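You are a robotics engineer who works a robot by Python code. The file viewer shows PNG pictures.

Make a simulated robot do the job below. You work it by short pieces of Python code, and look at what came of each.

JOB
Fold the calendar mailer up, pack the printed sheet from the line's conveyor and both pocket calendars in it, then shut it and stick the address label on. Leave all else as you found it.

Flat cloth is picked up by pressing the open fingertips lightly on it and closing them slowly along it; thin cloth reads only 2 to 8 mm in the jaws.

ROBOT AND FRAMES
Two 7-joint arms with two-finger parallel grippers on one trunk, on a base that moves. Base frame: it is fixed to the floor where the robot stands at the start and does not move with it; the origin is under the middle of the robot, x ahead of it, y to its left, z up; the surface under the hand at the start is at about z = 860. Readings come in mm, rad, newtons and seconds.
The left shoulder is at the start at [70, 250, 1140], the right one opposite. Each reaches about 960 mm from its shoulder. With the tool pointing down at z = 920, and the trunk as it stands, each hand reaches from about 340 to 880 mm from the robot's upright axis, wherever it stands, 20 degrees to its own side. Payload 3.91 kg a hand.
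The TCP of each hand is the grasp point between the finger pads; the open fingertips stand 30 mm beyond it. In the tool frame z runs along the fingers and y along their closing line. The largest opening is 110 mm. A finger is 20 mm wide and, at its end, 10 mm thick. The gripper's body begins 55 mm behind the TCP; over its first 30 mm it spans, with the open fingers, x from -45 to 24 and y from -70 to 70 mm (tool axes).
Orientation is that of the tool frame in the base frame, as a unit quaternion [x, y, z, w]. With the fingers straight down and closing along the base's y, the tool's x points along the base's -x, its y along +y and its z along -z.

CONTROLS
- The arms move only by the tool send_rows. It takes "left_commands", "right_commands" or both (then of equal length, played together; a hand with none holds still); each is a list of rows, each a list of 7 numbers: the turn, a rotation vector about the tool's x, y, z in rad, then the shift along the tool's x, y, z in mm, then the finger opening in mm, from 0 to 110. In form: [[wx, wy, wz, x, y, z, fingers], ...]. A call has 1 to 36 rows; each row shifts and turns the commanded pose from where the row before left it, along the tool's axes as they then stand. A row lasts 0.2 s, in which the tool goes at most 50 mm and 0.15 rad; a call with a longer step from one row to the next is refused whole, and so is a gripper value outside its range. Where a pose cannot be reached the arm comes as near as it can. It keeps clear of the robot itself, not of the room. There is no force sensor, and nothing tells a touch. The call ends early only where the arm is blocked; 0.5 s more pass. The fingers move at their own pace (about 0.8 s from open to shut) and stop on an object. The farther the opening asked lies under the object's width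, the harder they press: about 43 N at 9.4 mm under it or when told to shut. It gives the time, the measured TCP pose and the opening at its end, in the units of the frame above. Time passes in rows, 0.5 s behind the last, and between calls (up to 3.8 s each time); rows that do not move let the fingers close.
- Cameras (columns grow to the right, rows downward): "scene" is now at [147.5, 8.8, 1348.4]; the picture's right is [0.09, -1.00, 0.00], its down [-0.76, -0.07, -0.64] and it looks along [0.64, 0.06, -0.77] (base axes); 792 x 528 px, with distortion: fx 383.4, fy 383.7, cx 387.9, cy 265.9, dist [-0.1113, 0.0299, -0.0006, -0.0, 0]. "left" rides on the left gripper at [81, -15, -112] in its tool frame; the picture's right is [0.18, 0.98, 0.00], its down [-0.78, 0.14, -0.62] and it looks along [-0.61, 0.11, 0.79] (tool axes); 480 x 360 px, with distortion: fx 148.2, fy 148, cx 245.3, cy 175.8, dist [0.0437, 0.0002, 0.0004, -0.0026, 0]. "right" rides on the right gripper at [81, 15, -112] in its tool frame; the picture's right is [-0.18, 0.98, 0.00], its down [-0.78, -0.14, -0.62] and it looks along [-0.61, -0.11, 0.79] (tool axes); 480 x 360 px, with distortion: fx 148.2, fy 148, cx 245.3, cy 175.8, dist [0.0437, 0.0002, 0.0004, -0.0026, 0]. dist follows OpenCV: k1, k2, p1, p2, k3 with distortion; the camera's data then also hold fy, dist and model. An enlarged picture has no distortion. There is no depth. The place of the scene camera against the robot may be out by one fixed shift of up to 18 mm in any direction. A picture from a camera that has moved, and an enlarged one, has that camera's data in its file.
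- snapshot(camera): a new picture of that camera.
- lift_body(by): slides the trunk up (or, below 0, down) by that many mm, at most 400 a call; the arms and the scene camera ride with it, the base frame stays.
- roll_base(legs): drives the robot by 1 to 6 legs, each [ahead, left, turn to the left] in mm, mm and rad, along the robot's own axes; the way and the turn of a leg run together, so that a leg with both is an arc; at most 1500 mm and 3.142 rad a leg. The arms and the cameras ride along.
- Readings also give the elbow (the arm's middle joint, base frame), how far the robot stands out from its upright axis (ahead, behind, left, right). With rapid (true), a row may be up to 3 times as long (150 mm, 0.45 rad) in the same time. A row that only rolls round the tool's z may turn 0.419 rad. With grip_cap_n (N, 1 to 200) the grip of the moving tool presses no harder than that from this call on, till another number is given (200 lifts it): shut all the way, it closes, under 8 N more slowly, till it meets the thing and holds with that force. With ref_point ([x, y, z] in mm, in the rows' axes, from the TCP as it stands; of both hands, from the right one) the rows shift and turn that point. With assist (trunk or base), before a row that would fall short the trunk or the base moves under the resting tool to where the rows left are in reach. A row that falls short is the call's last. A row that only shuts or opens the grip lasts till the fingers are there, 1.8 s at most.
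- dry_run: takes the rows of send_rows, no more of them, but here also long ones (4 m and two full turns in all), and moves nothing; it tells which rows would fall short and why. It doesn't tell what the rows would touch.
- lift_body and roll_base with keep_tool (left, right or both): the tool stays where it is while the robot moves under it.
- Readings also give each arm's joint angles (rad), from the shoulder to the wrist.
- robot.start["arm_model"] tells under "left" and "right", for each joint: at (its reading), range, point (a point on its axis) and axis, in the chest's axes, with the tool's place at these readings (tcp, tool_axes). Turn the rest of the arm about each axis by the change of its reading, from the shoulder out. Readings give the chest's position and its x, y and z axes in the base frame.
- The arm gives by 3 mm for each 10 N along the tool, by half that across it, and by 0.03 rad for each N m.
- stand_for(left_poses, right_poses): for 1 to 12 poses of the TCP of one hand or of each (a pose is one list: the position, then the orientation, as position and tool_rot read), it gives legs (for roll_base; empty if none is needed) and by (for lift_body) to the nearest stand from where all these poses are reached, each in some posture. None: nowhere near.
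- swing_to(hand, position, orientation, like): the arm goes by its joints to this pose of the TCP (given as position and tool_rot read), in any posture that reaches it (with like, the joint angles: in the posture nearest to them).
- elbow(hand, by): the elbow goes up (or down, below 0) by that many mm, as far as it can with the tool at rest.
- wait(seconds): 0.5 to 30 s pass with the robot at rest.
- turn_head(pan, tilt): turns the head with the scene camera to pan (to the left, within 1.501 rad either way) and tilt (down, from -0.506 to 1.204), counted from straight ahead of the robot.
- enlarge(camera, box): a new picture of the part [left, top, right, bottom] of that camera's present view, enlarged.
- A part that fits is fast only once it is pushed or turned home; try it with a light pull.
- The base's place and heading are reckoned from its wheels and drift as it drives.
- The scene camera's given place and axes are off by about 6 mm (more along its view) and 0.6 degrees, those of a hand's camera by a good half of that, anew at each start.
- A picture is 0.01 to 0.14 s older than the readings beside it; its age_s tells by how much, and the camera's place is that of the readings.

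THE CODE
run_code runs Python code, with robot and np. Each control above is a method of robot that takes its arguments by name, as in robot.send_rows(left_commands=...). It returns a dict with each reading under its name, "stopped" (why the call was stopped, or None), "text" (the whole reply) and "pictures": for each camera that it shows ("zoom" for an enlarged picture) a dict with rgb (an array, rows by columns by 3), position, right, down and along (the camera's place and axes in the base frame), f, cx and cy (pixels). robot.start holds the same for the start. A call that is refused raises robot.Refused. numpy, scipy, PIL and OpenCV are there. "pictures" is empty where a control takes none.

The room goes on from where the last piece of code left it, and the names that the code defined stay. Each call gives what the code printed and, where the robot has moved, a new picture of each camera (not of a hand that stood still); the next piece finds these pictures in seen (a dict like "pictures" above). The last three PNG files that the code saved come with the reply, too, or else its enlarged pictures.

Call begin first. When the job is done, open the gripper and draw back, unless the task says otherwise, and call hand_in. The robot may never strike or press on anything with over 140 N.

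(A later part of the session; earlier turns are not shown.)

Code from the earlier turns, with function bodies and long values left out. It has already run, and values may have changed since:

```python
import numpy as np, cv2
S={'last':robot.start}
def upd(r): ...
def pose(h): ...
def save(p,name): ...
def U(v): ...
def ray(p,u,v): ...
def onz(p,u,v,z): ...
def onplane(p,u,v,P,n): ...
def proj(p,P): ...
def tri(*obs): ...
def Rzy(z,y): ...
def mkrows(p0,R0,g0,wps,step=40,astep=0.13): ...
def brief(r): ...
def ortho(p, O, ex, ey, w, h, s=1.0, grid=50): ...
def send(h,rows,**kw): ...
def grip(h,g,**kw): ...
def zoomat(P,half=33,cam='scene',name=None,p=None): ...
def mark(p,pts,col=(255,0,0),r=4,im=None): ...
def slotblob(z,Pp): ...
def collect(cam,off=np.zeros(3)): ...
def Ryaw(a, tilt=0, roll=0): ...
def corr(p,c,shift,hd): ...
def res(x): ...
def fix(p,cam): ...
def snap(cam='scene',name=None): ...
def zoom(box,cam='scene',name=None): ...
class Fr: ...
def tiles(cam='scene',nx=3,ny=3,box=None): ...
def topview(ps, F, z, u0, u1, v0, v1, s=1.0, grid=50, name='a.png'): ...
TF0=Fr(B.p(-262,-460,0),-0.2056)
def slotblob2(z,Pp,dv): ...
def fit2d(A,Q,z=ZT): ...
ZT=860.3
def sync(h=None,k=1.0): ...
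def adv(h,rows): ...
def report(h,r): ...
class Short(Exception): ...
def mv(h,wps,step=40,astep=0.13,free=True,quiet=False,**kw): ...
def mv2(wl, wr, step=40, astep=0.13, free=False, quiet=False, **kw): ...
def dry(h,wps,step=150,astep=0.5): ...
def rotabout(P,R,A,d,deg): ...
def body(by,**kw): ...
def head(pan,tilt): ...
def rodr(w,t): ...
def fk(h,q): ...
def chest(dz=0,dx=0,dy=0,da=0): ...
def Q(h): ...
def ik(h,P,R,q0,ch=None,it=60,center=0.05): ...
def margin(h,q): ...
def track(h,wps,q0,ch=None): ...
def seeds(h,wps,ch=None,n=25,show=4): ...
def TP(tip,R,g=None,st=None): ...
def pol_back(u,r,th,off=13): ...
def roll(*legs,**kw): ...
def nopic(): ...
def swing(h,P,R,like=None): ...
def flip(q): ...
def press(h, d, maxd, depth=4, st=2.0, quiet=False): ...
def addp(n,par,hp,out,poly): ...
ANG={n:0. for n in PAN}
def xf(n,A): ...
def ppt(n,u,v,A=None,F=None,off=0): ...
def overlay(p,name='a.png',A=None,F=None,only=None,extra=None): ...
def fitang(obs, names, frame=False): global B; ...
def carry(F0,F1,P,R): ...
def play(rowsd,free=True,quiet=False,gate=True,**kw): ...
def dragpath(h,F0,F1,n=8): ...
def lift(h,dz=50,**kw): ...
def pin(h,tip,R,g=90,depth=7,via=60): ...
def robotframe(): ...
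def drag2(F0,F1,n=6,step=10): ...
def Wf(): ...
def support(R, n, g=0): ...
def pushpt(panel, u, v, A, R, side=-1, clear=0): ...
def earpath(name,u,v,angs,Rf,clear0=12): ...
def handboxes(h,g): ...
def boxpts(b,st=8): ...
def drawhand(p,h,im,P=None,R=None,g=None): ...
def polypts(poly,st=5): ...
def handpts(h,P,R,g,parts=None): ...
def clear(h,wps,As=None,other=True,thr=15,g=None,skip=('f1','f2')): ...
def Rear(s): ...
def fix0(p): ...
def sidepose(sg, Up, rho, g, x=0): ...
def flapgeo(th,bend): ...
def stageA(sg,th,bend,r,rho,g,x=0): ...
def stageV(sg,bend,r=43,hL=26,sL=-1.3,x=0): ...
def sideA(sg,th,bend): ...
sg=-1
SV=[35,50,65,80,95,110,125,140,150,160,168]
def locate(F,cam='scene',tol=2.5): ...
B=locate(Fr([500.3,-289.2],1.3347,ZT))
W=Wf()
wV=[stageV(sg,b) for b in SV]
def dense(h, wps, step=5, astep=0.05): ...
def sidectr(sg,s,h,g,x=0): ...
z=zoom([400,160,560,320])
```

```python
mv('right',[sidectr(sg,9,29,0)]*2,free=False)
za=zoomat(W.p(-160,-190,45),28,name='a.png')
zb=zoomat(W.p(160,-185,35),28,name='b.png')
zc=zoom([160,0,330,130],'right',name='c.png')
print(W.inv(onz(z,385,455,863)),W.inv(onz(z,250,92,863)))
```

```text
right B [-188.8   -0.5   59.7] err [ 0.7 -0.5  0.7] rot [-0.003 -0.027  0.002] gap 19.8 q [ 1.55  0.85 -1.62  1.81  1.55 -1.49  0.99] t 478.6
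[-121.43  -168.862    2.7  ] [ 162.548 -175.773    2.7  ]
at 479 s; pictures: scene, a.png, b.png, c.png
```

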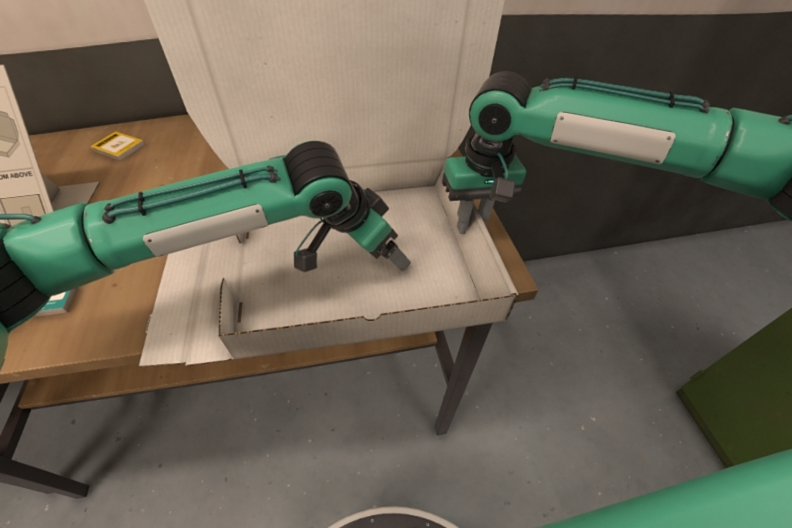

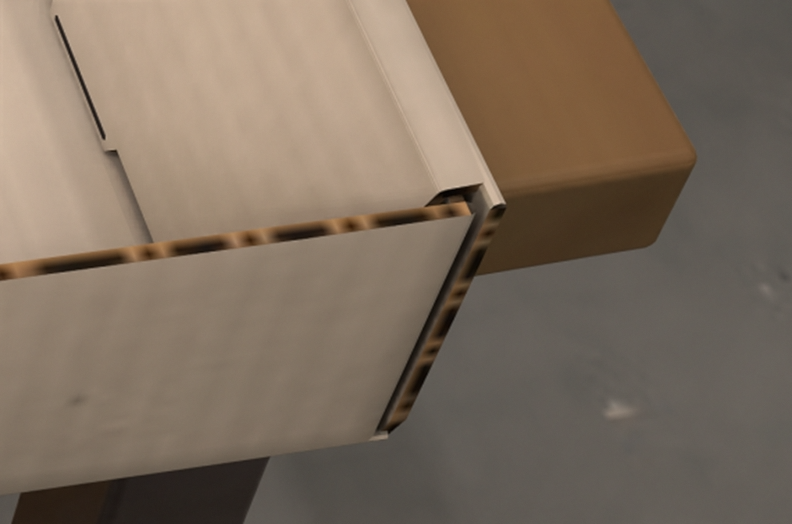

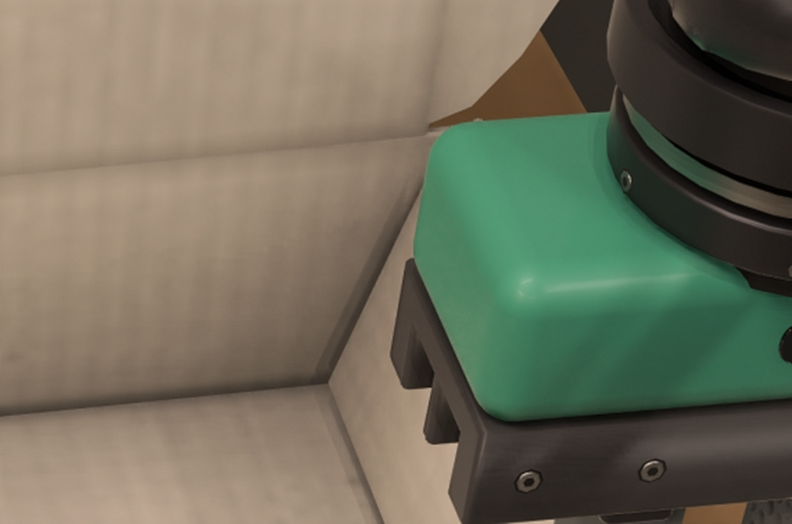

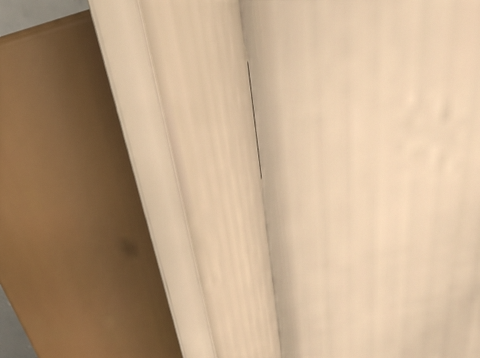

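```python
def gripside(sg,rho,gap,hL=29.5,g=0,x=0,sL=-1.3):
    r_=np.radians(rho); gt=gap+2.2
    P,R,_=sidepose(sg,(sL+gt*np.cos(r_),hL+gt*np.sin(r_)),rho,gt,x); return (P,R,g)
for rho in (4,7,10,13):
    gap=S['last']['right_finger_gap']
    mv('right',[gripside(sg,rho,gap)]*2,free=False)
z=zoom([400,160,560,320]); ANG.update(sideA(sg,90,180)); overlay(z,'a.png',only=['outN','inN','floor'])
```

```text
right B [-189.7   -1.4   59.3] err [ 1.3 -1.4 -0.9] rot [-0.003  0.011 -0.   ] gap 19.3 q [ 1.54  0.86 -1.6   1.81  1.57 -1.47  0.98] t 479.1
right B [-192.7    0.2   60.4] err [ 0.1  0.2 -0.2] rot [-0.004  0.007 -0.005] gap 17.3 q [ 1.52  0.89 -1.58  1.82  1.59 -1.43  0.95] t 479.9
right B [-197.1   -0.6   60.8] err [-1.7 -0.6  0.1] rot [-0.002  0.003 -0.003] gap 14.9 q [ 1.5   0.92 -1.56  1.81  1.62 -1.4   0.92] t 480.9
right B [-197.6   -0.6   60.8] err [ 0.7 -0.6  0.1] rot [ 0.     0.041 -0.005] gap 15.0 q [ 1.5   0.92 -1.56  1.81  1.63 -1.39  0.9 ] t 481.4
at 481 s; pictures: scene, right, a.png
```

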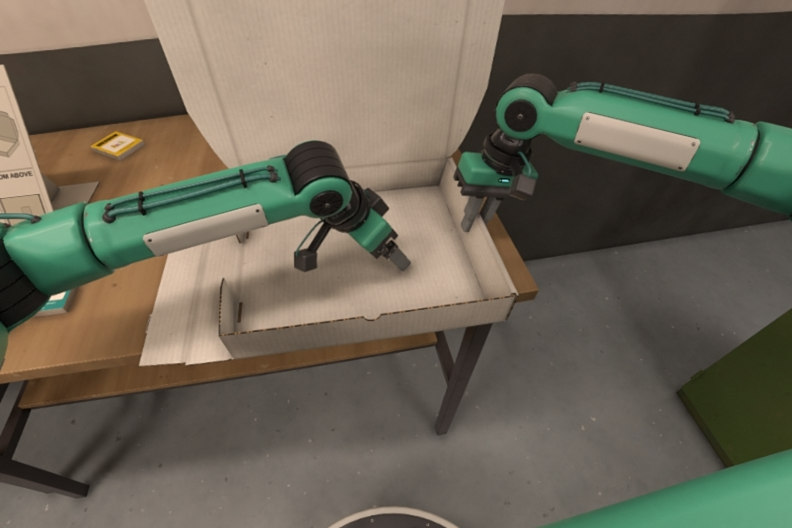

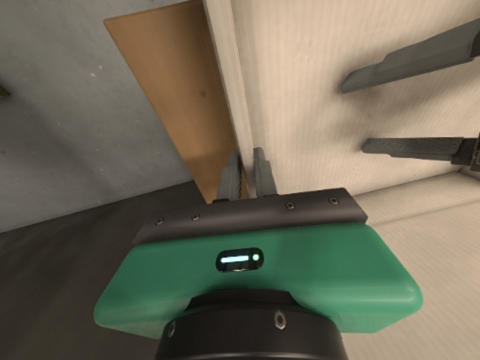

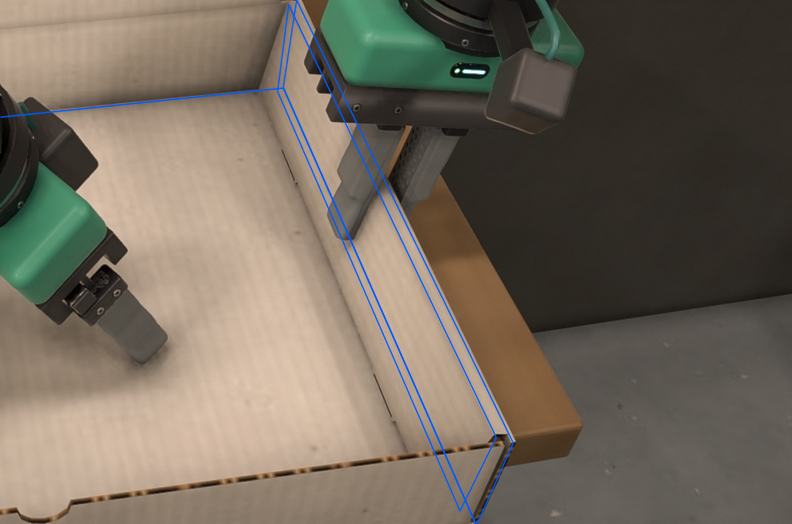

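```python
for rho in (9,6,3,0,3,5,2):
    gap=S['last']['right_finger_gap']
    mv('right',[gripside(sg,rho,gap)]*2,free=False)
z=zoom([400,160,560,320]); ANG.update(sideA(sg,90,180)); overlay(z,'a.png',only=['outN','inN','floor'])
za=zoomat(W.p(-130,-190,30),28,name='b.png')
```

```text
right B [-197.    -0.7   61. ] err [-1.  -0.7  0.5] rot [-0.002 -0.008 -0.005] gap 14.3 q [ 1.5   0.91 -1.56  1.81  1.62 -1.41  0.92] t 482.1
right B [-194.3   -0.2   60.6] err [ 0.5 -0.2  0.4] rot [-0.004 -0.013 -0.005] gap 14.4 q [ 1.52  0.89 -1.57  1.82  1.59 -1.44  0.94] t 482.6
right B [-192.1    0.    62.3] err [1.  0.  2.4] rot [-0.003 -0.006 -0.002] gap 14.3 q [ 1.53  0.87 -1.59  1.81  1.56 -1.48  0.97] t 483.3
right B [-191.8    0.    62.2] err [-0.2  0.   2.7] rot [-0.006 -0.021 -0.004] gap 14.3 q [ 1.54  0.85 -1.6   1.81  1.54 -1.51  0.99] t 483.8
right B [-193.9    1.3   62.3] err [-0.8  1.3  2.4] rot [-0.006  0.003 -0.004] gap 12.5 q [ 1.53  0.87 -1.59  1.82  1.56 -1.49  0.98] t 484.2
right B [-194.1    0.1   62.6] err [1.  0.1 2.6] rot [-0.003  0.006 -0.003] gap 11.9 q [ 1.52  0.88 -1.57  1.81  1.57 -1.47  0.96] t 484.7
right B [-192.3    0.4   62.2] err [1.5 0.4 2.5] rot [-0.003 -0.008 -0.002] gap 11.9 q [ 1.53  0.86 -1.58  1.81  1.55 -1.49  0.98] t 485.2
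at 485 s; pictures: scene, right, a.png, b.png
```

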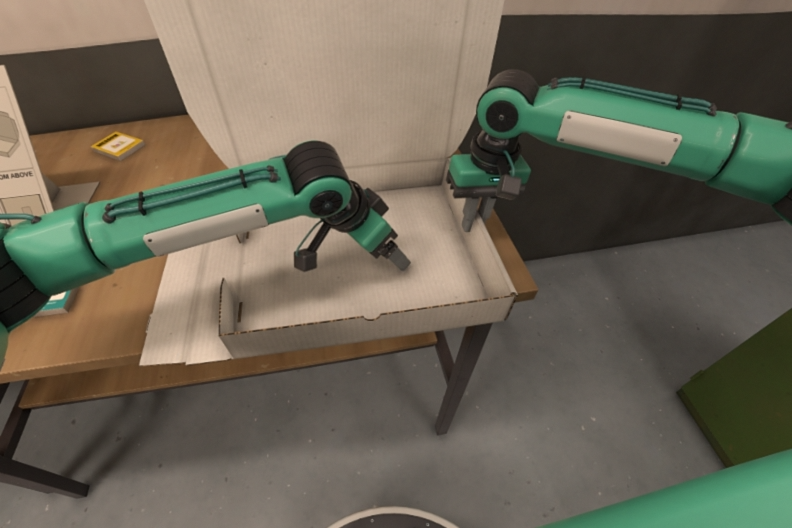

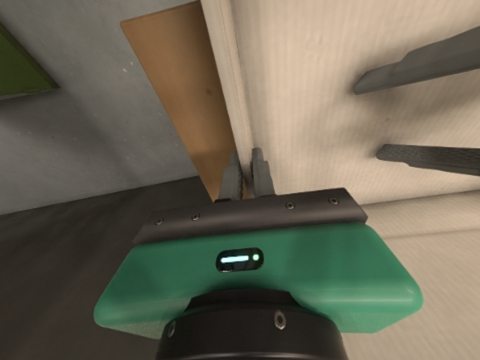

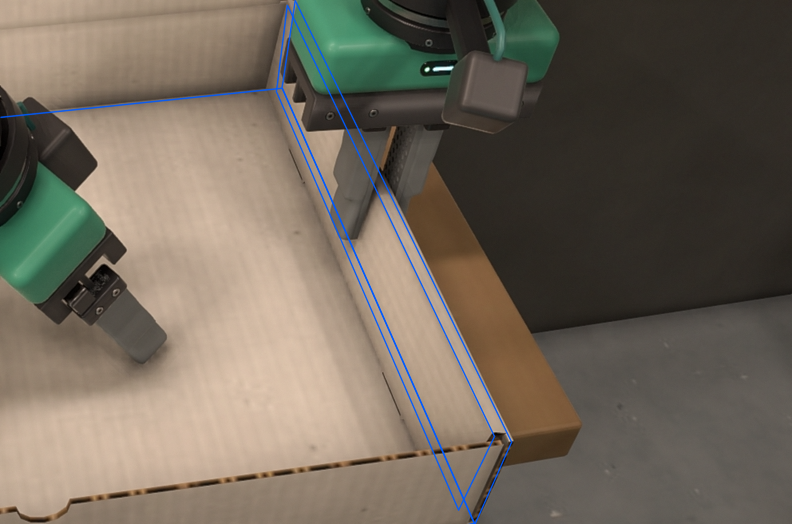

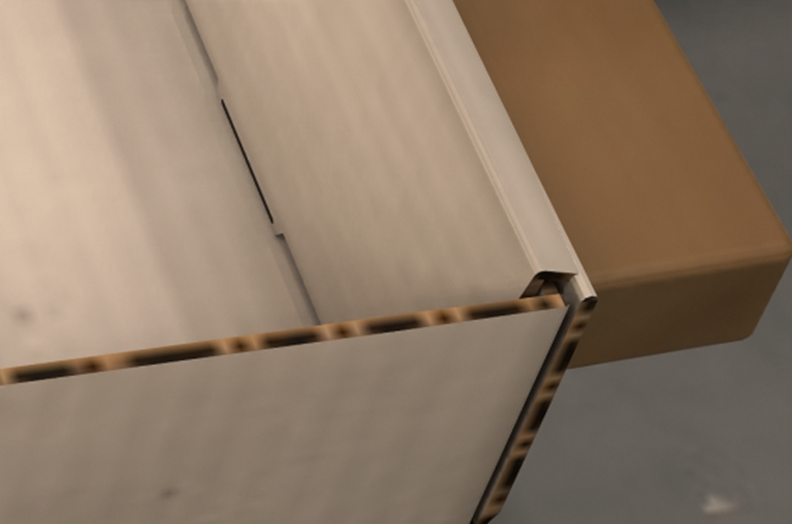

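```python
for rho in (-1,-3,1,4,0,-3,1,3,0):
    gap=S['last']['right_finger_gap']
    mv('right',[gripside(sg,rho,gap,hL=32.5)]*2,free=False)
z=zoom([400,160,560,320]); ANG.update(sideA(sg,90,180)); overlay(z,'a.png',only=['outN','inN','floor'])
za=zoomat(W.p(-130,-190,30),28,name='b.png')
```

```text
right B [-191.3   -0.2   62.4] err [ 0.9 -0.2  0. ] rot [-0.002 -0.018 -0.002] gap 12.0 q [ 1.54  0.84 -1.6   1.81  1.54 -1.52  1.  ] t 485.7
right B [-190.9   -0.2   62.4] err [ 0.3 -0.2  0.3] rot [-0.002 -0.032 -0.006] gap 12.0 q [ 1.57  0.83 -1.63  1.81  1.54 -1.53  1.01] t 486.2
right B [-194.3   -0.4   61.9] err [-1.1 -0.4 -0.7] rot [-0.002  0.001 -0.004] gap 9.1 q [ 1.56  0.85 -1.61  1.81  1.56 -1.51  0.99] t 487.1
right B [-194.6   -0.4   61.9] err [ 1.6 -0.4 -0.9] rot [-0.001  0.044 -0.004] gap 9.0 q [ 1.56  0.86 -1.61  1.81  1.56 -1.5   0.98] t 487.8
right B [-194.3   -0.4   61.8] err [-0.1 -0.4 -0.7] rot [-0.002 -0.004 -0.002] gap 8.9 q [ 1.56  0.85 -1.61  1.81  1.55 -1.52  0.99] t 488.4
right B [-192.6    0.1   62.6] err [0.1 0.1 0.4] rot [-0.003 -0.031 -0.004] gap 8.8 q [ 1.56  0.83 -1.62  1.81  1.54 -1.54  1.  ] t 488.8
right B [-193.8   -0.4   62.4] err [ 1.  -0.4 -0.2] rot [-0.001  0.013 -0.004] gap 8.7 q [ 1.56  0.85 -1.61  1.81  1.55 -1.52  0.99] t 489.5
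right B [-194.    -0.4   62.4] err [ 1.9 -0.4 -0.3] rot [-0.     0.036 -0.004] gap 8.8 q [ 1.55  0.86 -1.6   1.81  1.55 -1.51  0.98] t 490.0
right B [-193.8   -0.4   62.4] err [ 0.5 -0.4 -0.1] rot [-0.002 -0.002 -0.002] gap 8.8 q [ 1.55  0.85 -1.61  1.81  1.54 -1.52  0.99] t 490.6
at 491 s; pictures: scene, a.png, b.png
```

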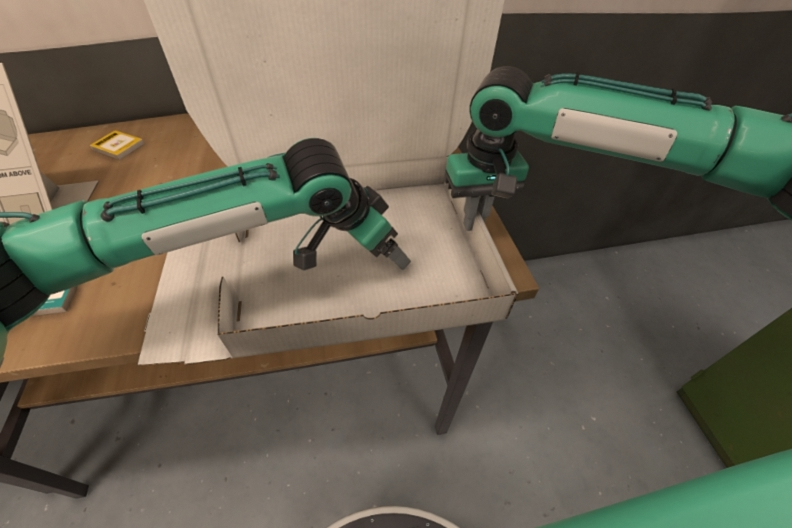

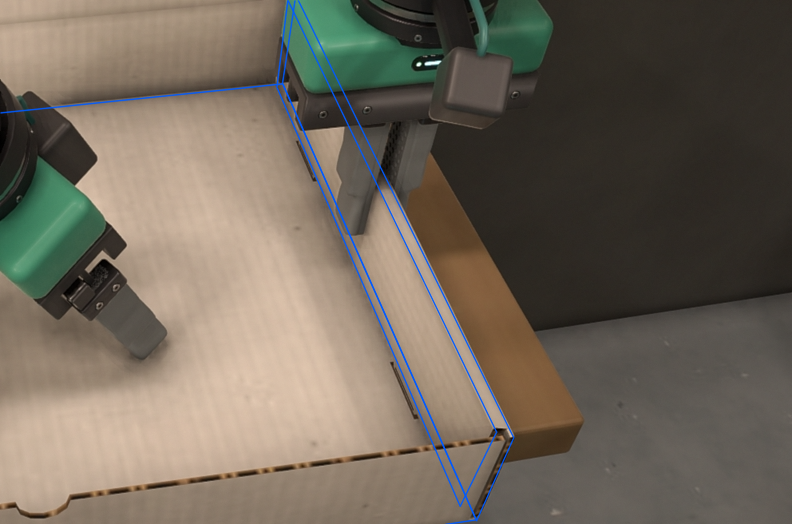

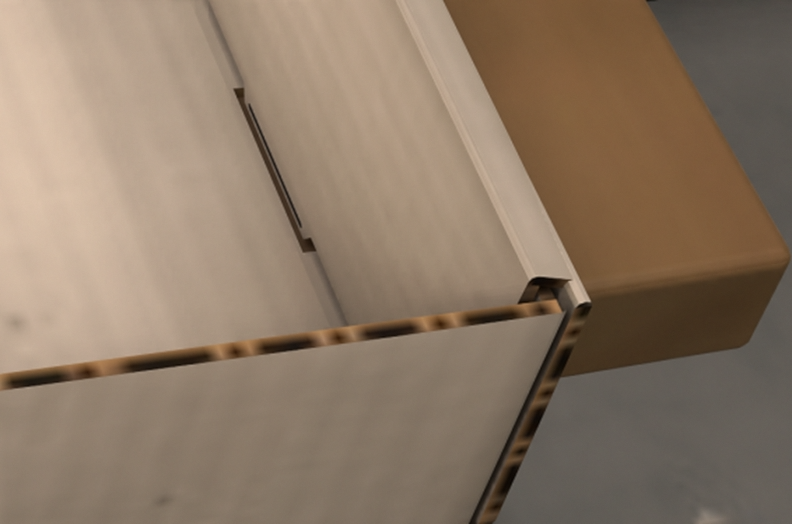

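```python
upd(robot.wait(seconds=5))
mv('right',[gripside(sg,0,8.8,hL=32.5)]*3,free=False,grip_cap_n=18)
for hL in (28,24,20,16):
    mv('right',[gripside(sg,0,8.8,hL=hL)],free=False,step=2)
za=zoomat(W.p(-130,-190,30),28,name='b.png')
```

```text
right B [-193.8   -0.4   62.3] err [ 0.5 -0.4 -0.2] rot [-0.002 -0.    -0.004] gap 9.1 q [ 1.55  0.85 -1.61  1.81  1.54 -1.52  0.99] t 496.3
right B [-193.8   -0.5   62.3] err [ 0.5 -0.5  4.3] rot [-0.002 -0.    -0.004] gap 9.1 q [ 1.55  0.84 -1.61  1.81  1.54 -1.52  0.99] t 497.2
right B [-193.8   -0.4   62.2] err [ 0.5 -0.4  8.2] rot [-0.002 -0.    -0.004] gap 9.2 q [ 1.55  0.85 -1.6   1.81  1.54 -1.52  0.99] t 497.8
right B [-193.1    0.6   61.9] err [ 1.2  0.6 11.9] rot [-0.006 -0.001 -0.006] gap 9.3 q [ 1.55  0.85 -1.6   1.81  1.54 -1.52  0.99] t 498.5
right B [-193.3   -0.7   59.3] err [ 1.  -0.7 13.3] rot [-0.008 -0.003 -0.004] gap 9.3 q [ 1.53  0.84 -1.61  1.8   1.52 -1.51  0.99] t 499.4
at 499 s; pictures: scene, right, b.png
```

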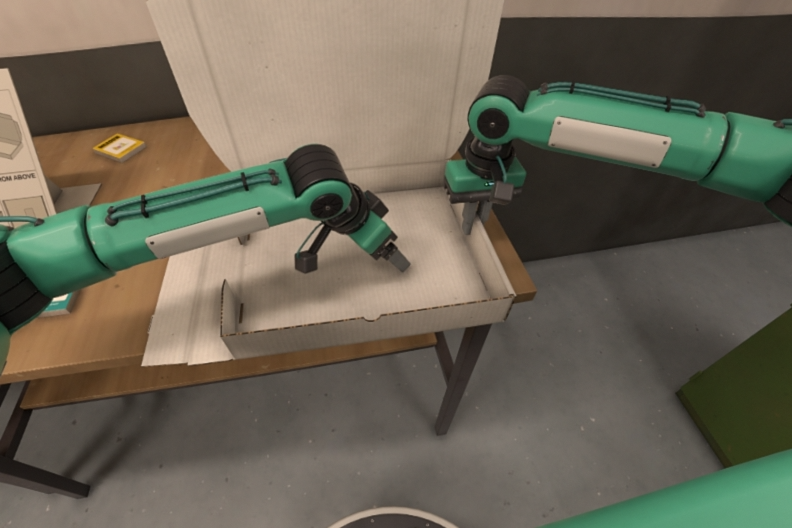

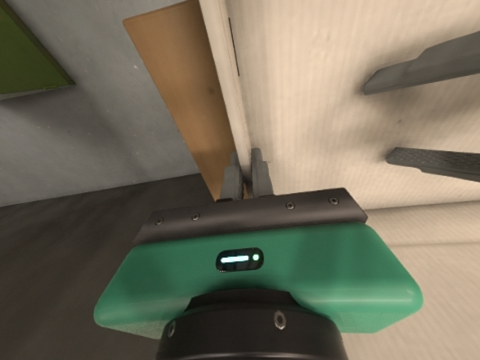

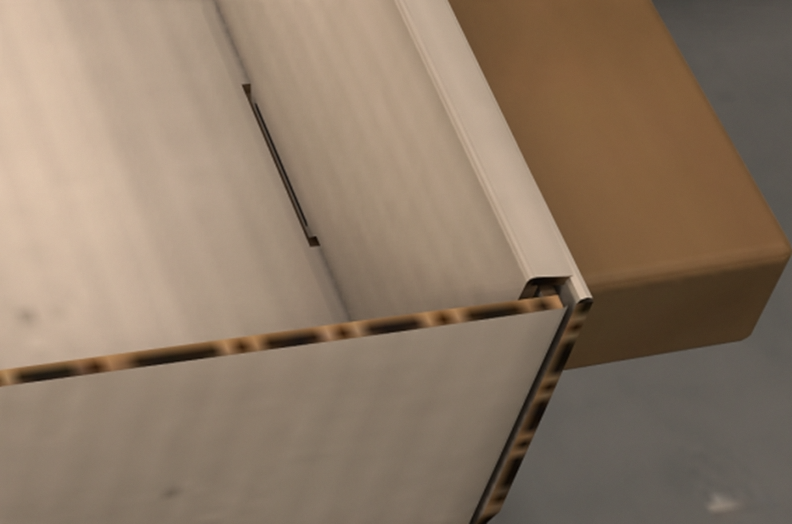

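```python
upd(robot.wait(seconds=3))
mv('right',[gripside(sg,0,8.8,hL=27,g=0)],free=False,step=3)
for g_ in (13,17,24,40):
    mv('right',[(None,None,g_)]*2,free=False,grip_cap_n=200,quiet=True)
report('right',S['last'])
lift('right',80,quiet=True)
z=zoom([400,160,560,320]); ANG.update(sideA(sg,90,180)); overlay(z,'a.png',only=['outN','inN','floor'])
za=zoomat(W.p(-130,-190,30),28,name='b.png')
za=zoomat(W.p(120,-190,30),28,name='c.png')
```

```text
right B [-193.5   -0.7   58.9] err [ 0.8 -0.7  1.9] rot [-0.009 -0.005 -0.004] gap 9.3 q [ 1.53  0.85 -1.61  1.81  1.52 -1.51  1.  ] t 503.3
right B [-194.5   -0.5   57.2] err [-0.2 -0.5  0.2] rot [0.002 0.002 0.004] gap 40.0 q [ 1.53  0.85 -1.61  1.81  1.52 -1.51  0.98] t 506.3
at 508 s; pictures: scene, right, a.png, b.png, c.png
```

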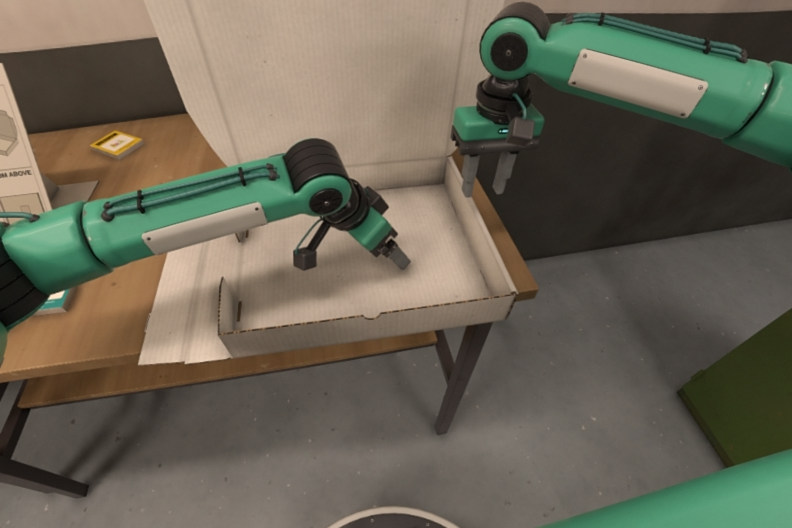

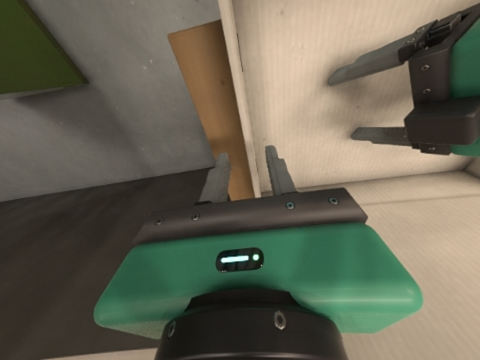

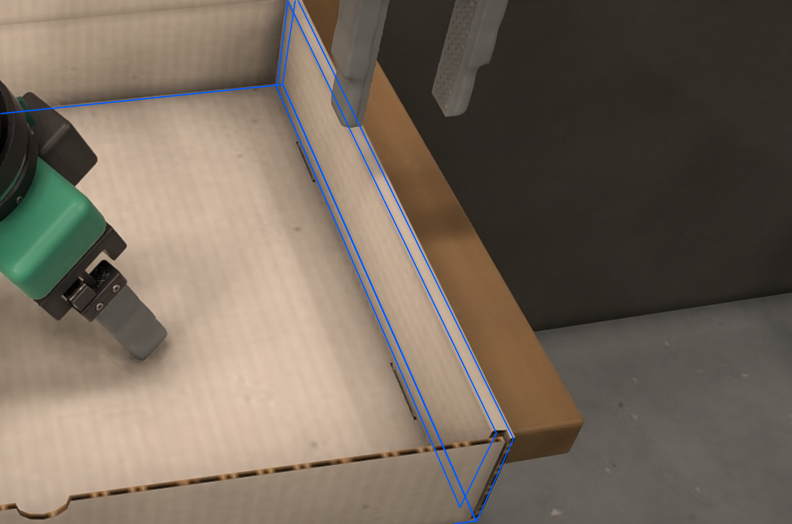

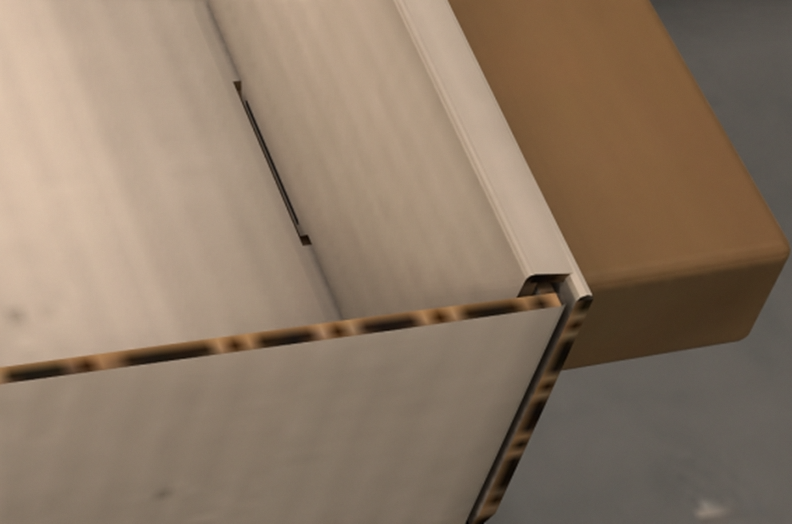

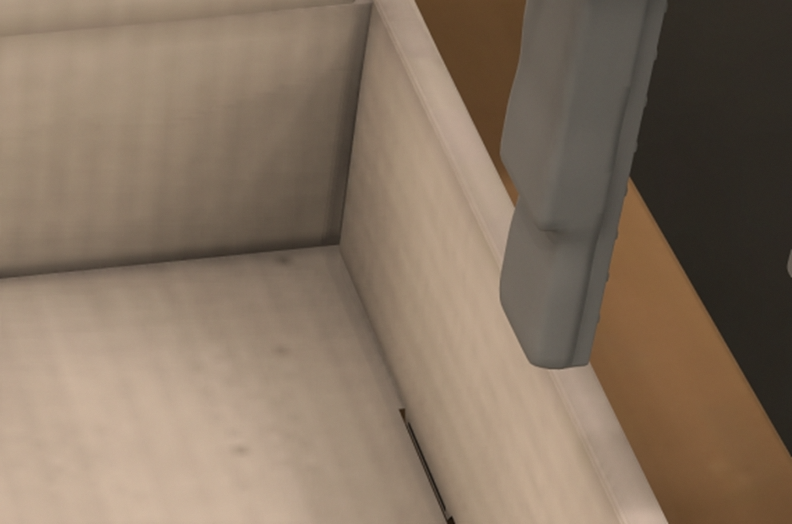

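```python
mv('right',[TP(W.p(-30,-260,180),W.R@Ryaw(0.8,0.45),60)],quiet=True)
B1=Fr(B.c+TF0.d(-22,0,0),B.a,ZT)
mv('left',dragpath('left',B,B1,1),step=6,free=False)
lift('left',130,quiet=True)
W=Fr(B1.c,B1.a-np.pi/2,ZT)
mv('left',[TP(W.p(-90,260,170),W.R@Ryaw(-0.9,0.7),0)],quiet=True)
head(0.15,0.85)
B=locate(B1); W=Wf(); print(TF0.inv(B.c),B.a-TF0.a, robotframe().inv(B.c))
z=zoom([200,130,792,520]); overlay(z)
sg=1
RL=W.R@Ryaw(np.radians(-55),np.radians(60))
print(TF0.inv(W.p(-160,280,0)))
pre=[TP(W.p(-215,330,60),RL,0),TP(W.p(-200,320,-22),RL),TP(W.p(-143,283,-22),RL),TP(W.p(-143,283,5),RL)]
ths=[22,35,50,62,72]
pre2=[pushpt('inF',280,143,sideA(1,t,8),RL) for t in ths]
for w_ in pre2: print(W.inv(w_[0]+30*w_[1][:,2]).round(0))
Rpin=TP(W.p(-30,50,6),W.R@Ryaw(np.radians(60),0.5),90)
clear('left',pre+pre2,[{}]*3+[sideA(1,12,4)]+[sideA(1,t,8) for t in ths],other=Rpin,thr=25,skip=())
dry('left',pre+pre2)
```

```text
left B [-30.8  24.   33.3] err [ 2.  -4.1  7.7] rot [-0.008  0.013  0.004] gap 90.4 q [ 1.35  0.35 -1.5   1.8   1.17 -1.13  0.41] t 511.5
 fit res [0.5 0.8 0.9 0.6]
 slots 4 moved [ 2.8 -3.7] -0.0083 Fr([ 482.2 -283.3  860.3],1.3302)
[110.937 266.694  -0.2  ] 1.5357535479522517 [564.994 -47.171   0.   ]
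[-39.155 552.128  -0.2  ]
[-143.  279.   23.]
[-143.  273.   40.]
[-143.  260.   58.]
[-143.  246.   70.]
[-143.  233.   77.]
left clear: {'outF': (12, 'f2', 3), 'topF': (7, 'f2', 3), 'inF': (0, 'f2', 5), 'table': (10, 'body', 2)}
left 10 rows: every row is in reach
at 517 s; pictures: scene, right, left, a.png
```

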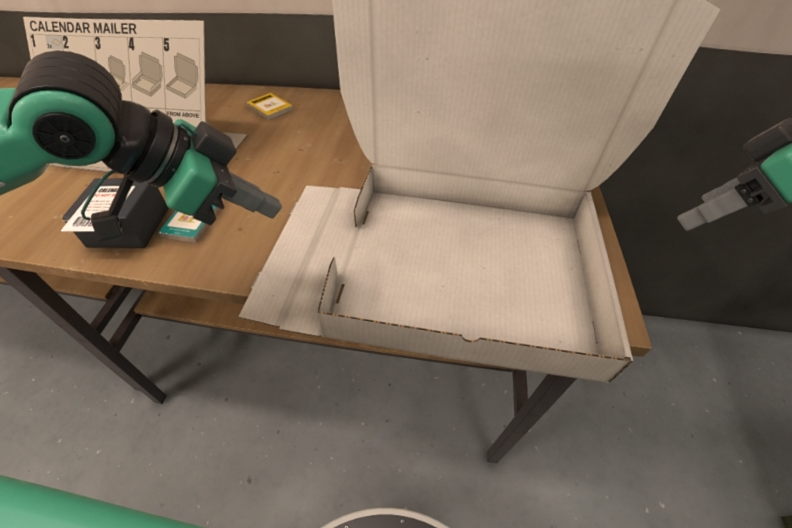

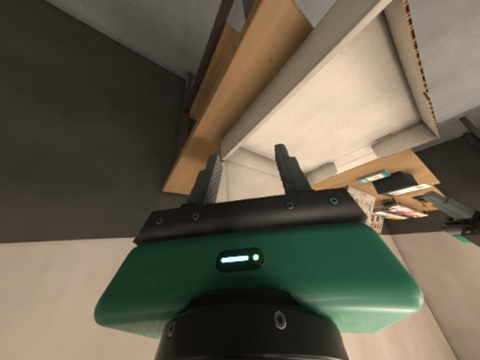

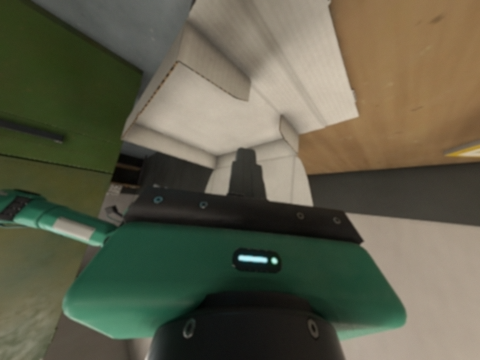

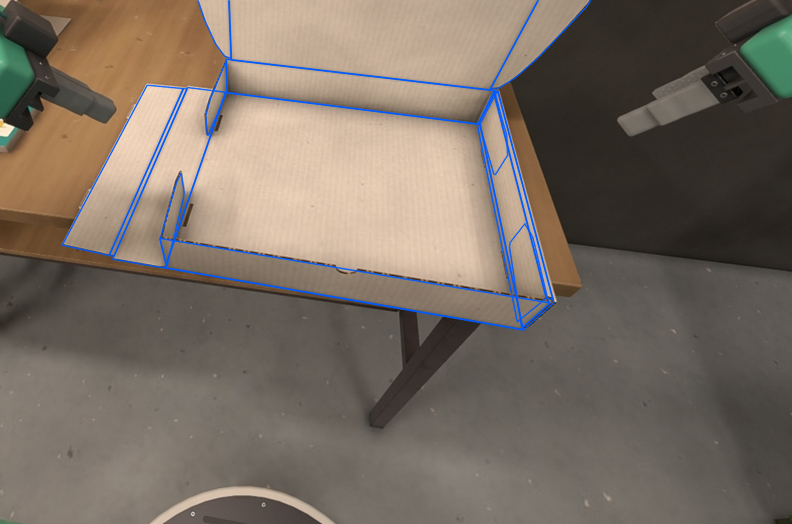

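```python
print([TF0.inv(onz(z,*a,ZT)).round(1) for a in ((0,210),(66,219),(580,284),(556,287))])
pin('right',W.p(-30,50,2),W.R@Ryaw(np.radians(60),0.5),g=90,depth=8,via=120)
pre=[TP(W.p(-215,330,60),RL,0),TP(W.p(-200,320,-19),RL),TP(W.p(-146,285,-19),RL)]
mv('left',pre,step=15)
z=zoom([100,200,420,420],name='b.png')
mv('left',[TP(W.p(-146,285,5),RL)]+pre2,step=6,free=False)
upd(robot.wait(seconds=3))
z=zoom([150,130,500,400]); ANG.update(sideA(1,72,8)); overlay(z)
```

```text
[array([  2.2, 701.8,  -0.2]), array([  1.9, 612.6,  -0.2]), array([ 6.2, -4.5, -0.2]), array([-2.1, 23.8, -0.2])]
right pressed: went 14.0 lag 8.8 tip [50.7 28.4  7.3]
left B [309.6 161.4  -4.9] err [ 3.3  0.5 -0.9] rot [-0.002  0.001  0.003] gap 0.2 q [ 1.27  1.54 -1.9   2.32  1.85 -0.12 -0.79] t 529.5
left B [254.8 156.5  91.4] err [ 0.6 -1.4 -1. ] rot [ 0.001 -0.005 -0.002] gap 0.2 q [ 1.39  1.5  -1.71  2.49  1.22 -0.35  0.09] t 534.5
at 538 s; pictures: scene, right, left, b.png, a.png
```

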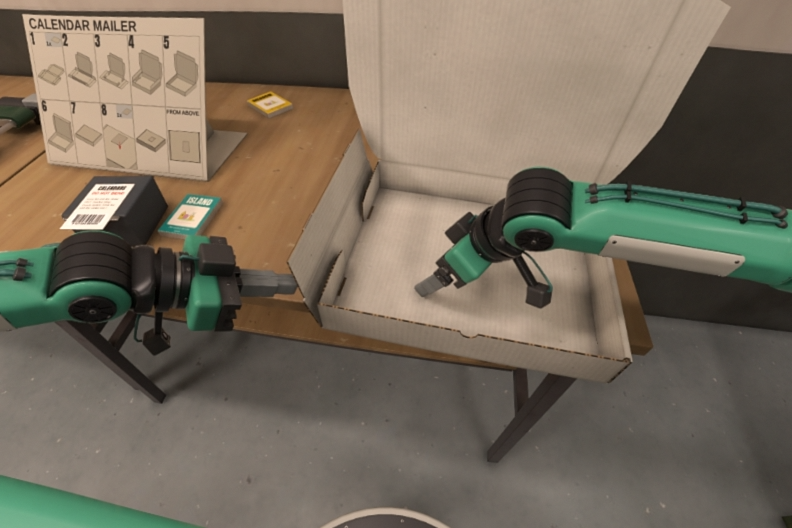

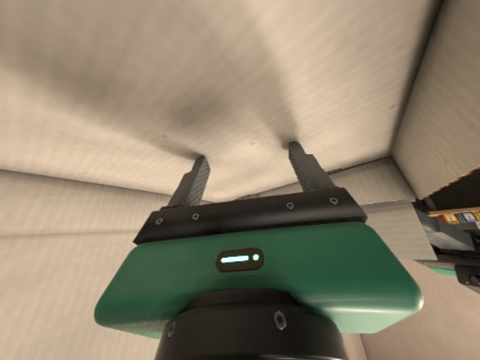

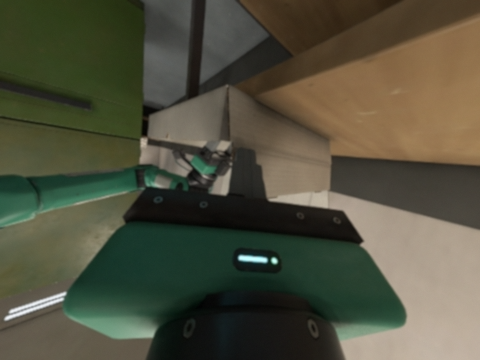

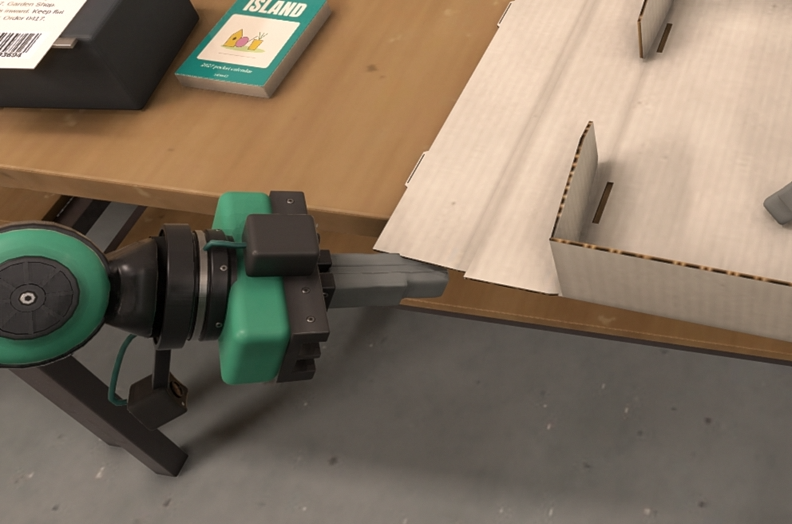

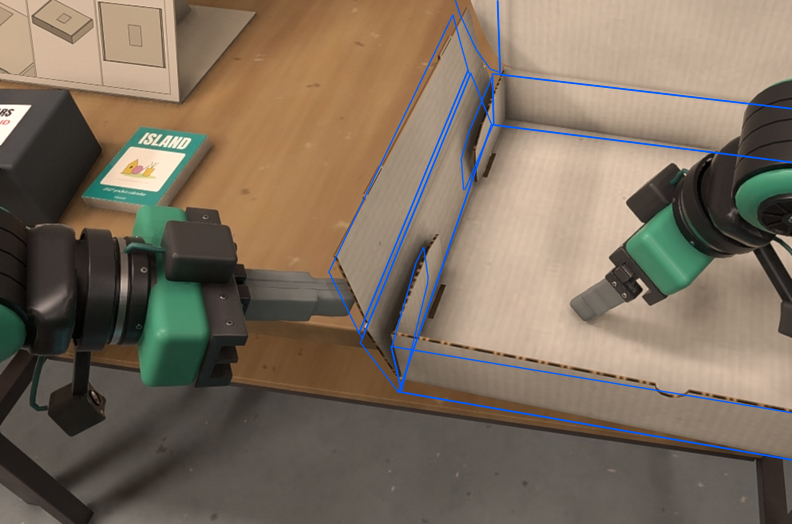

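```python
mv('left',[pushpt('inF',280,143,sideA(1,t,8),RL) for t in (60,45,30)]+[TP(W.p(-190,330,45),RL)],step=8)
mv('left',[TP(W.p(-150,380,150),W.R@Ryaw(-0.7,0.8))],step=25,quiet=True)
B=locate(B); W=Wf()
z=zoom([230,130,430,360]); ANG.update(sideA(1,40,0)); overlay(z); save(z,'b.png')
```

```text
left B [350.  202.8  58.4] err [-1.3 -2.1 -1.6] rot [-0.001  0.002 -0.001] gap 0.2 q [ 1.39  1.81 -1.83  2.42  2.17 -0.37 -1.05] t 542.3
 fit res [0.4 0.4]
 slots 2 moved [-3.  -3.8] -0.0354 Fr([ 485.2 -287.1  860.3],1.2947)
at 544 s; pictures: scene, left, a.png, b.png
```

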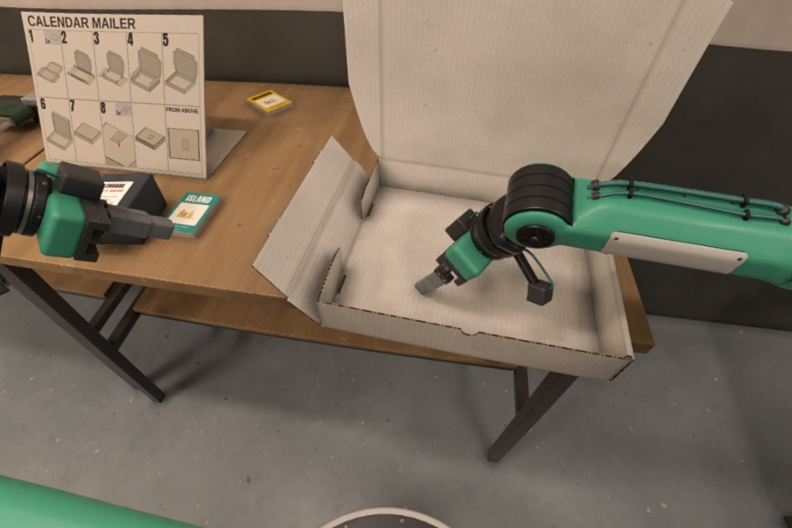

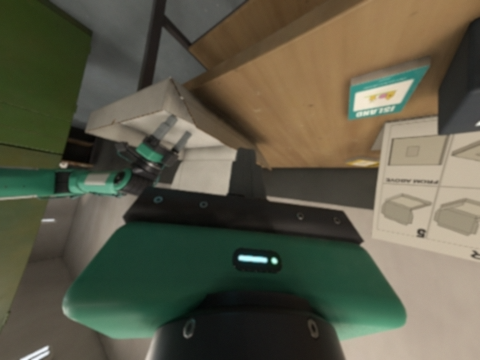

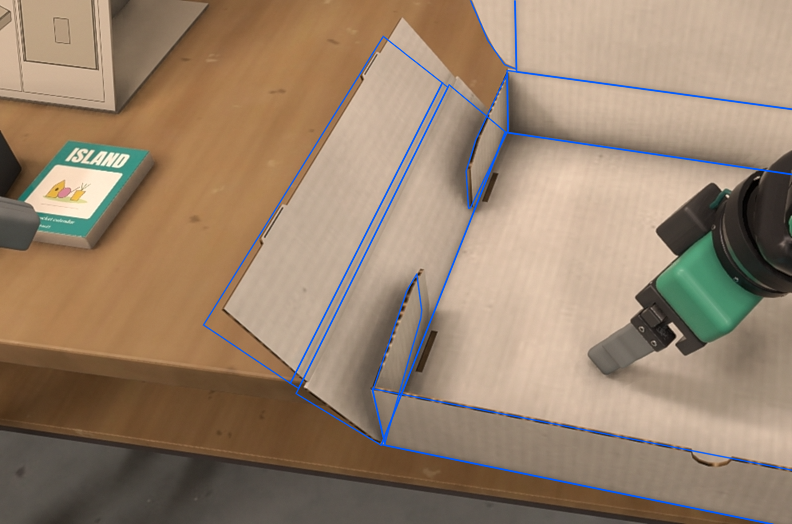

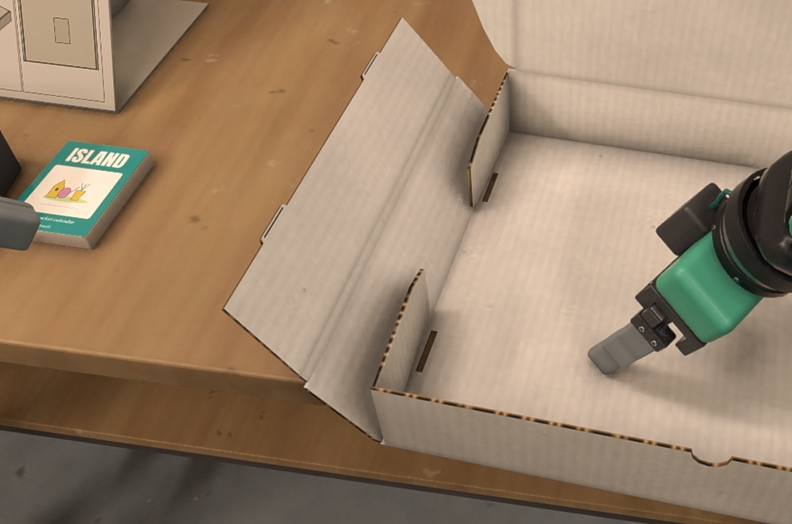

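```python
fitang([(z,223,309,'inF',329.5,158.5),(z,402,18,'inF',329.5,-158.5),(z,303,390,'outF',262.5,165.5),(z,457,77,'outF',262.5,-165.5)],['outF','topF'])
head(0,0.6)
z=zoom([220,0,700,340]); overlay(z); save(z,'b.png')
```

```text
{'outF': 49.4, 'topF': 3.8} res [ 0.7  0.4 -0.   0.6  1.  -1.1 -0.5  0.9]
at 545 s; pictures: scene, a.png, b.png
```

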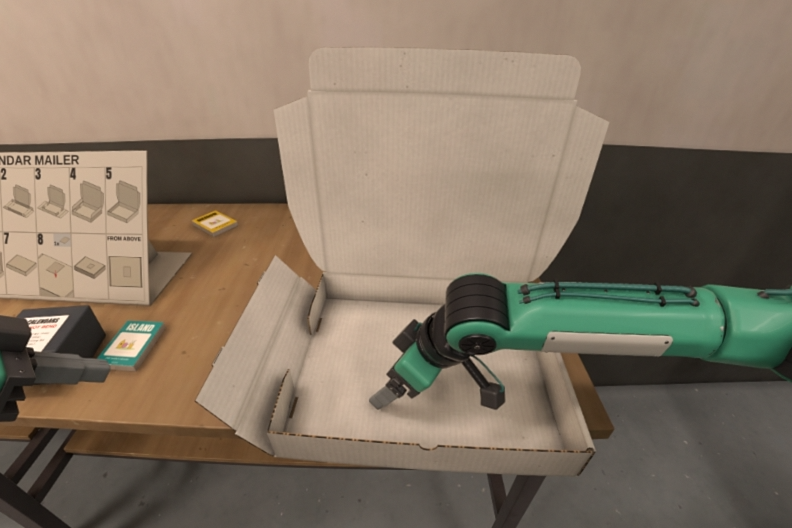

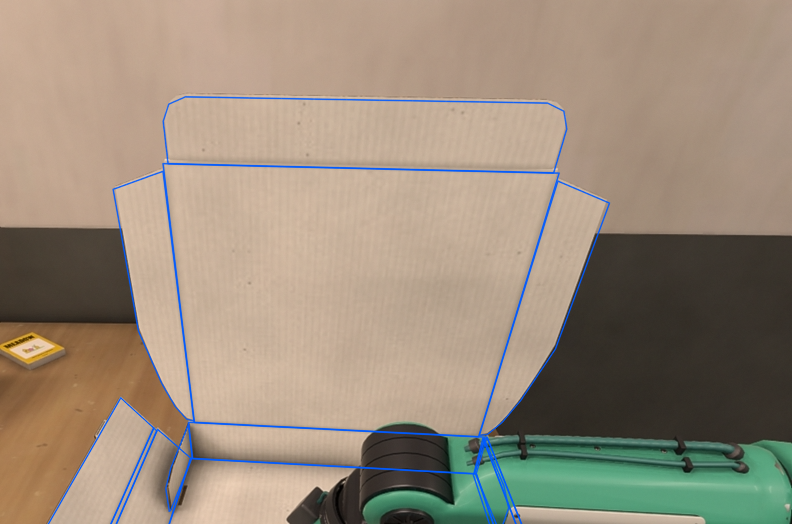

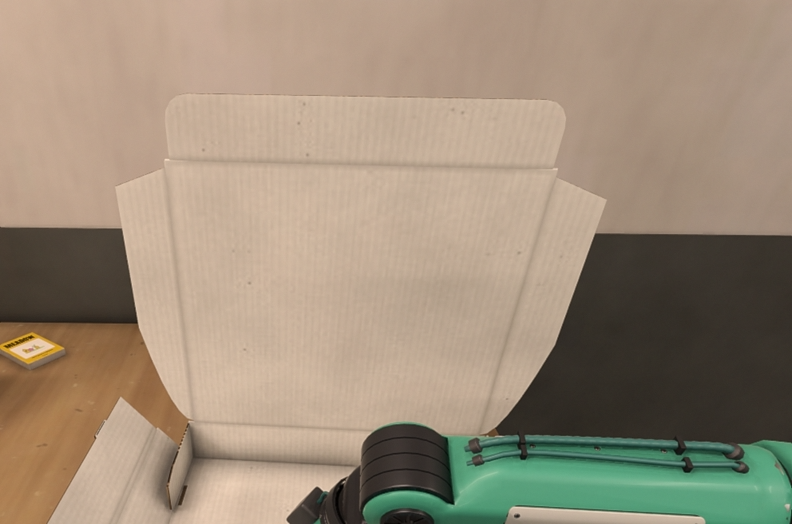

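```python
ANG['lid']=2; head(0.15,0.85)
sg=1
SA=[(55,8,30,65,0),(70,15,38,65,45),(84,20,43,68,75)]
w0=[sidepose(sg,(-150,110),60,0),sidepose(sg,(-125,62),62,0),sidepose(sg,(-85,55),65,0)]
wA=[stageA(sg,*a) for a in SA]
def mkV(sg): return [stageV(sg,b,r=np.interp(b,[80,140],[43,50]),hL=np.interp(b,[80,140],[26,19])) for b in SV]
wV=mkV(sg)
As=[{}]*3+[sideA(sg,a[0],a[1]) for a in SA]+[sideA(sg,90,b) for b in SV]
clear('left',w0+wA+wV,As,thr=25)
clear('left',w0,thr=25,skip=())
dry('left',w0+wA+wV)
c,C=chest()
for a in track('left',w0+wA,Q('left')): print(a[0].round(2),round(a[1]),TF0.inv(c+C@a[3][3]).round(0),TF0.inv(c+C@a[3][5]).round(0))
```

```text
left clear: {'inF': (7, 'f2u', 16), 'table': (19, 'f1u', 6), 'outF': (2, 'f1u', 16), 'topF': (1, 'f1u', 16)}
left clear: {'inF': (23, 'f2', 2)}
left 19 rows: every row is in reach
[ 1.27  1.12 -1.28  1.51  2.46 -1.32  0.17] 0 [-199.  919.  215.] [152. 801. 220.]
[ 1.19  1.09 -1.29  1.52  2.48 -1.23  0.1 ] 0 [-194.  912.  195.] [151. 780. 165.]
[ 1.15  1.05 -1.29  1.56  2.5  -1.15  0.11] 0 [-184.  904.  183.] [149. 745. 148.]
[ 1.19  1.03 -1.29  1.62  2.48 -1.11  0.19] 0 [-176.  900.  188.] [147. 719. 170.]
[ 1.19  1.01 -1.3   1.64  2.46 -1.07  0.21] 0 [-170.  896.  187.] [145. 701. 169.]
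[ 1.15  0.98 -1.29  1.65  2.49 -1.02  0.19] 0 [-162.  887.  174.] [144. 680. 152.]
at 546 s; pictures: scene
```

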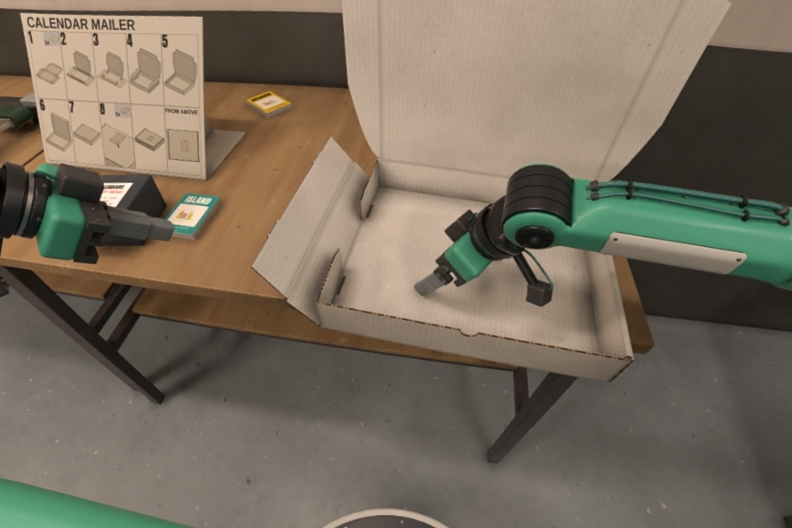

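```python
w0=[sidepose(sg,(-130,120),55,0),sidepose(sg,(-112,70),58,0),sidepose(sg,(-85,58),62,0)]
clear('left',w0,thr=25,skip=())
mv('left',w0,step=15)
mv('left',dense('left',wA),free=False)
z=zoom([150,100,500,370]); ANG.update(sideA(sg,84,20)); overlay(z,'b.png')
```

```text
left clear: {'inF': (21, 'f2', 2)}
left B [309.2  -2.1  71.6] err [-0.8 -2.1 -0.5] rot [-0.001 -0.002 -0.002] gap 0.2 q [ 1.18  1.06 -1.3   1.6   2.44 -1.15  0.16] t 550.6
left B [240.6   0.5  80.7] err [-0.3  0.5 -0.4] rot [-0.005  0.007  0.001] gap 75.0 q [ 1.14  0.99 -1.28  1.67  2.48 -1.01  0.19] t 554.5
at 555 s; pictures: scene, left, b.png
```

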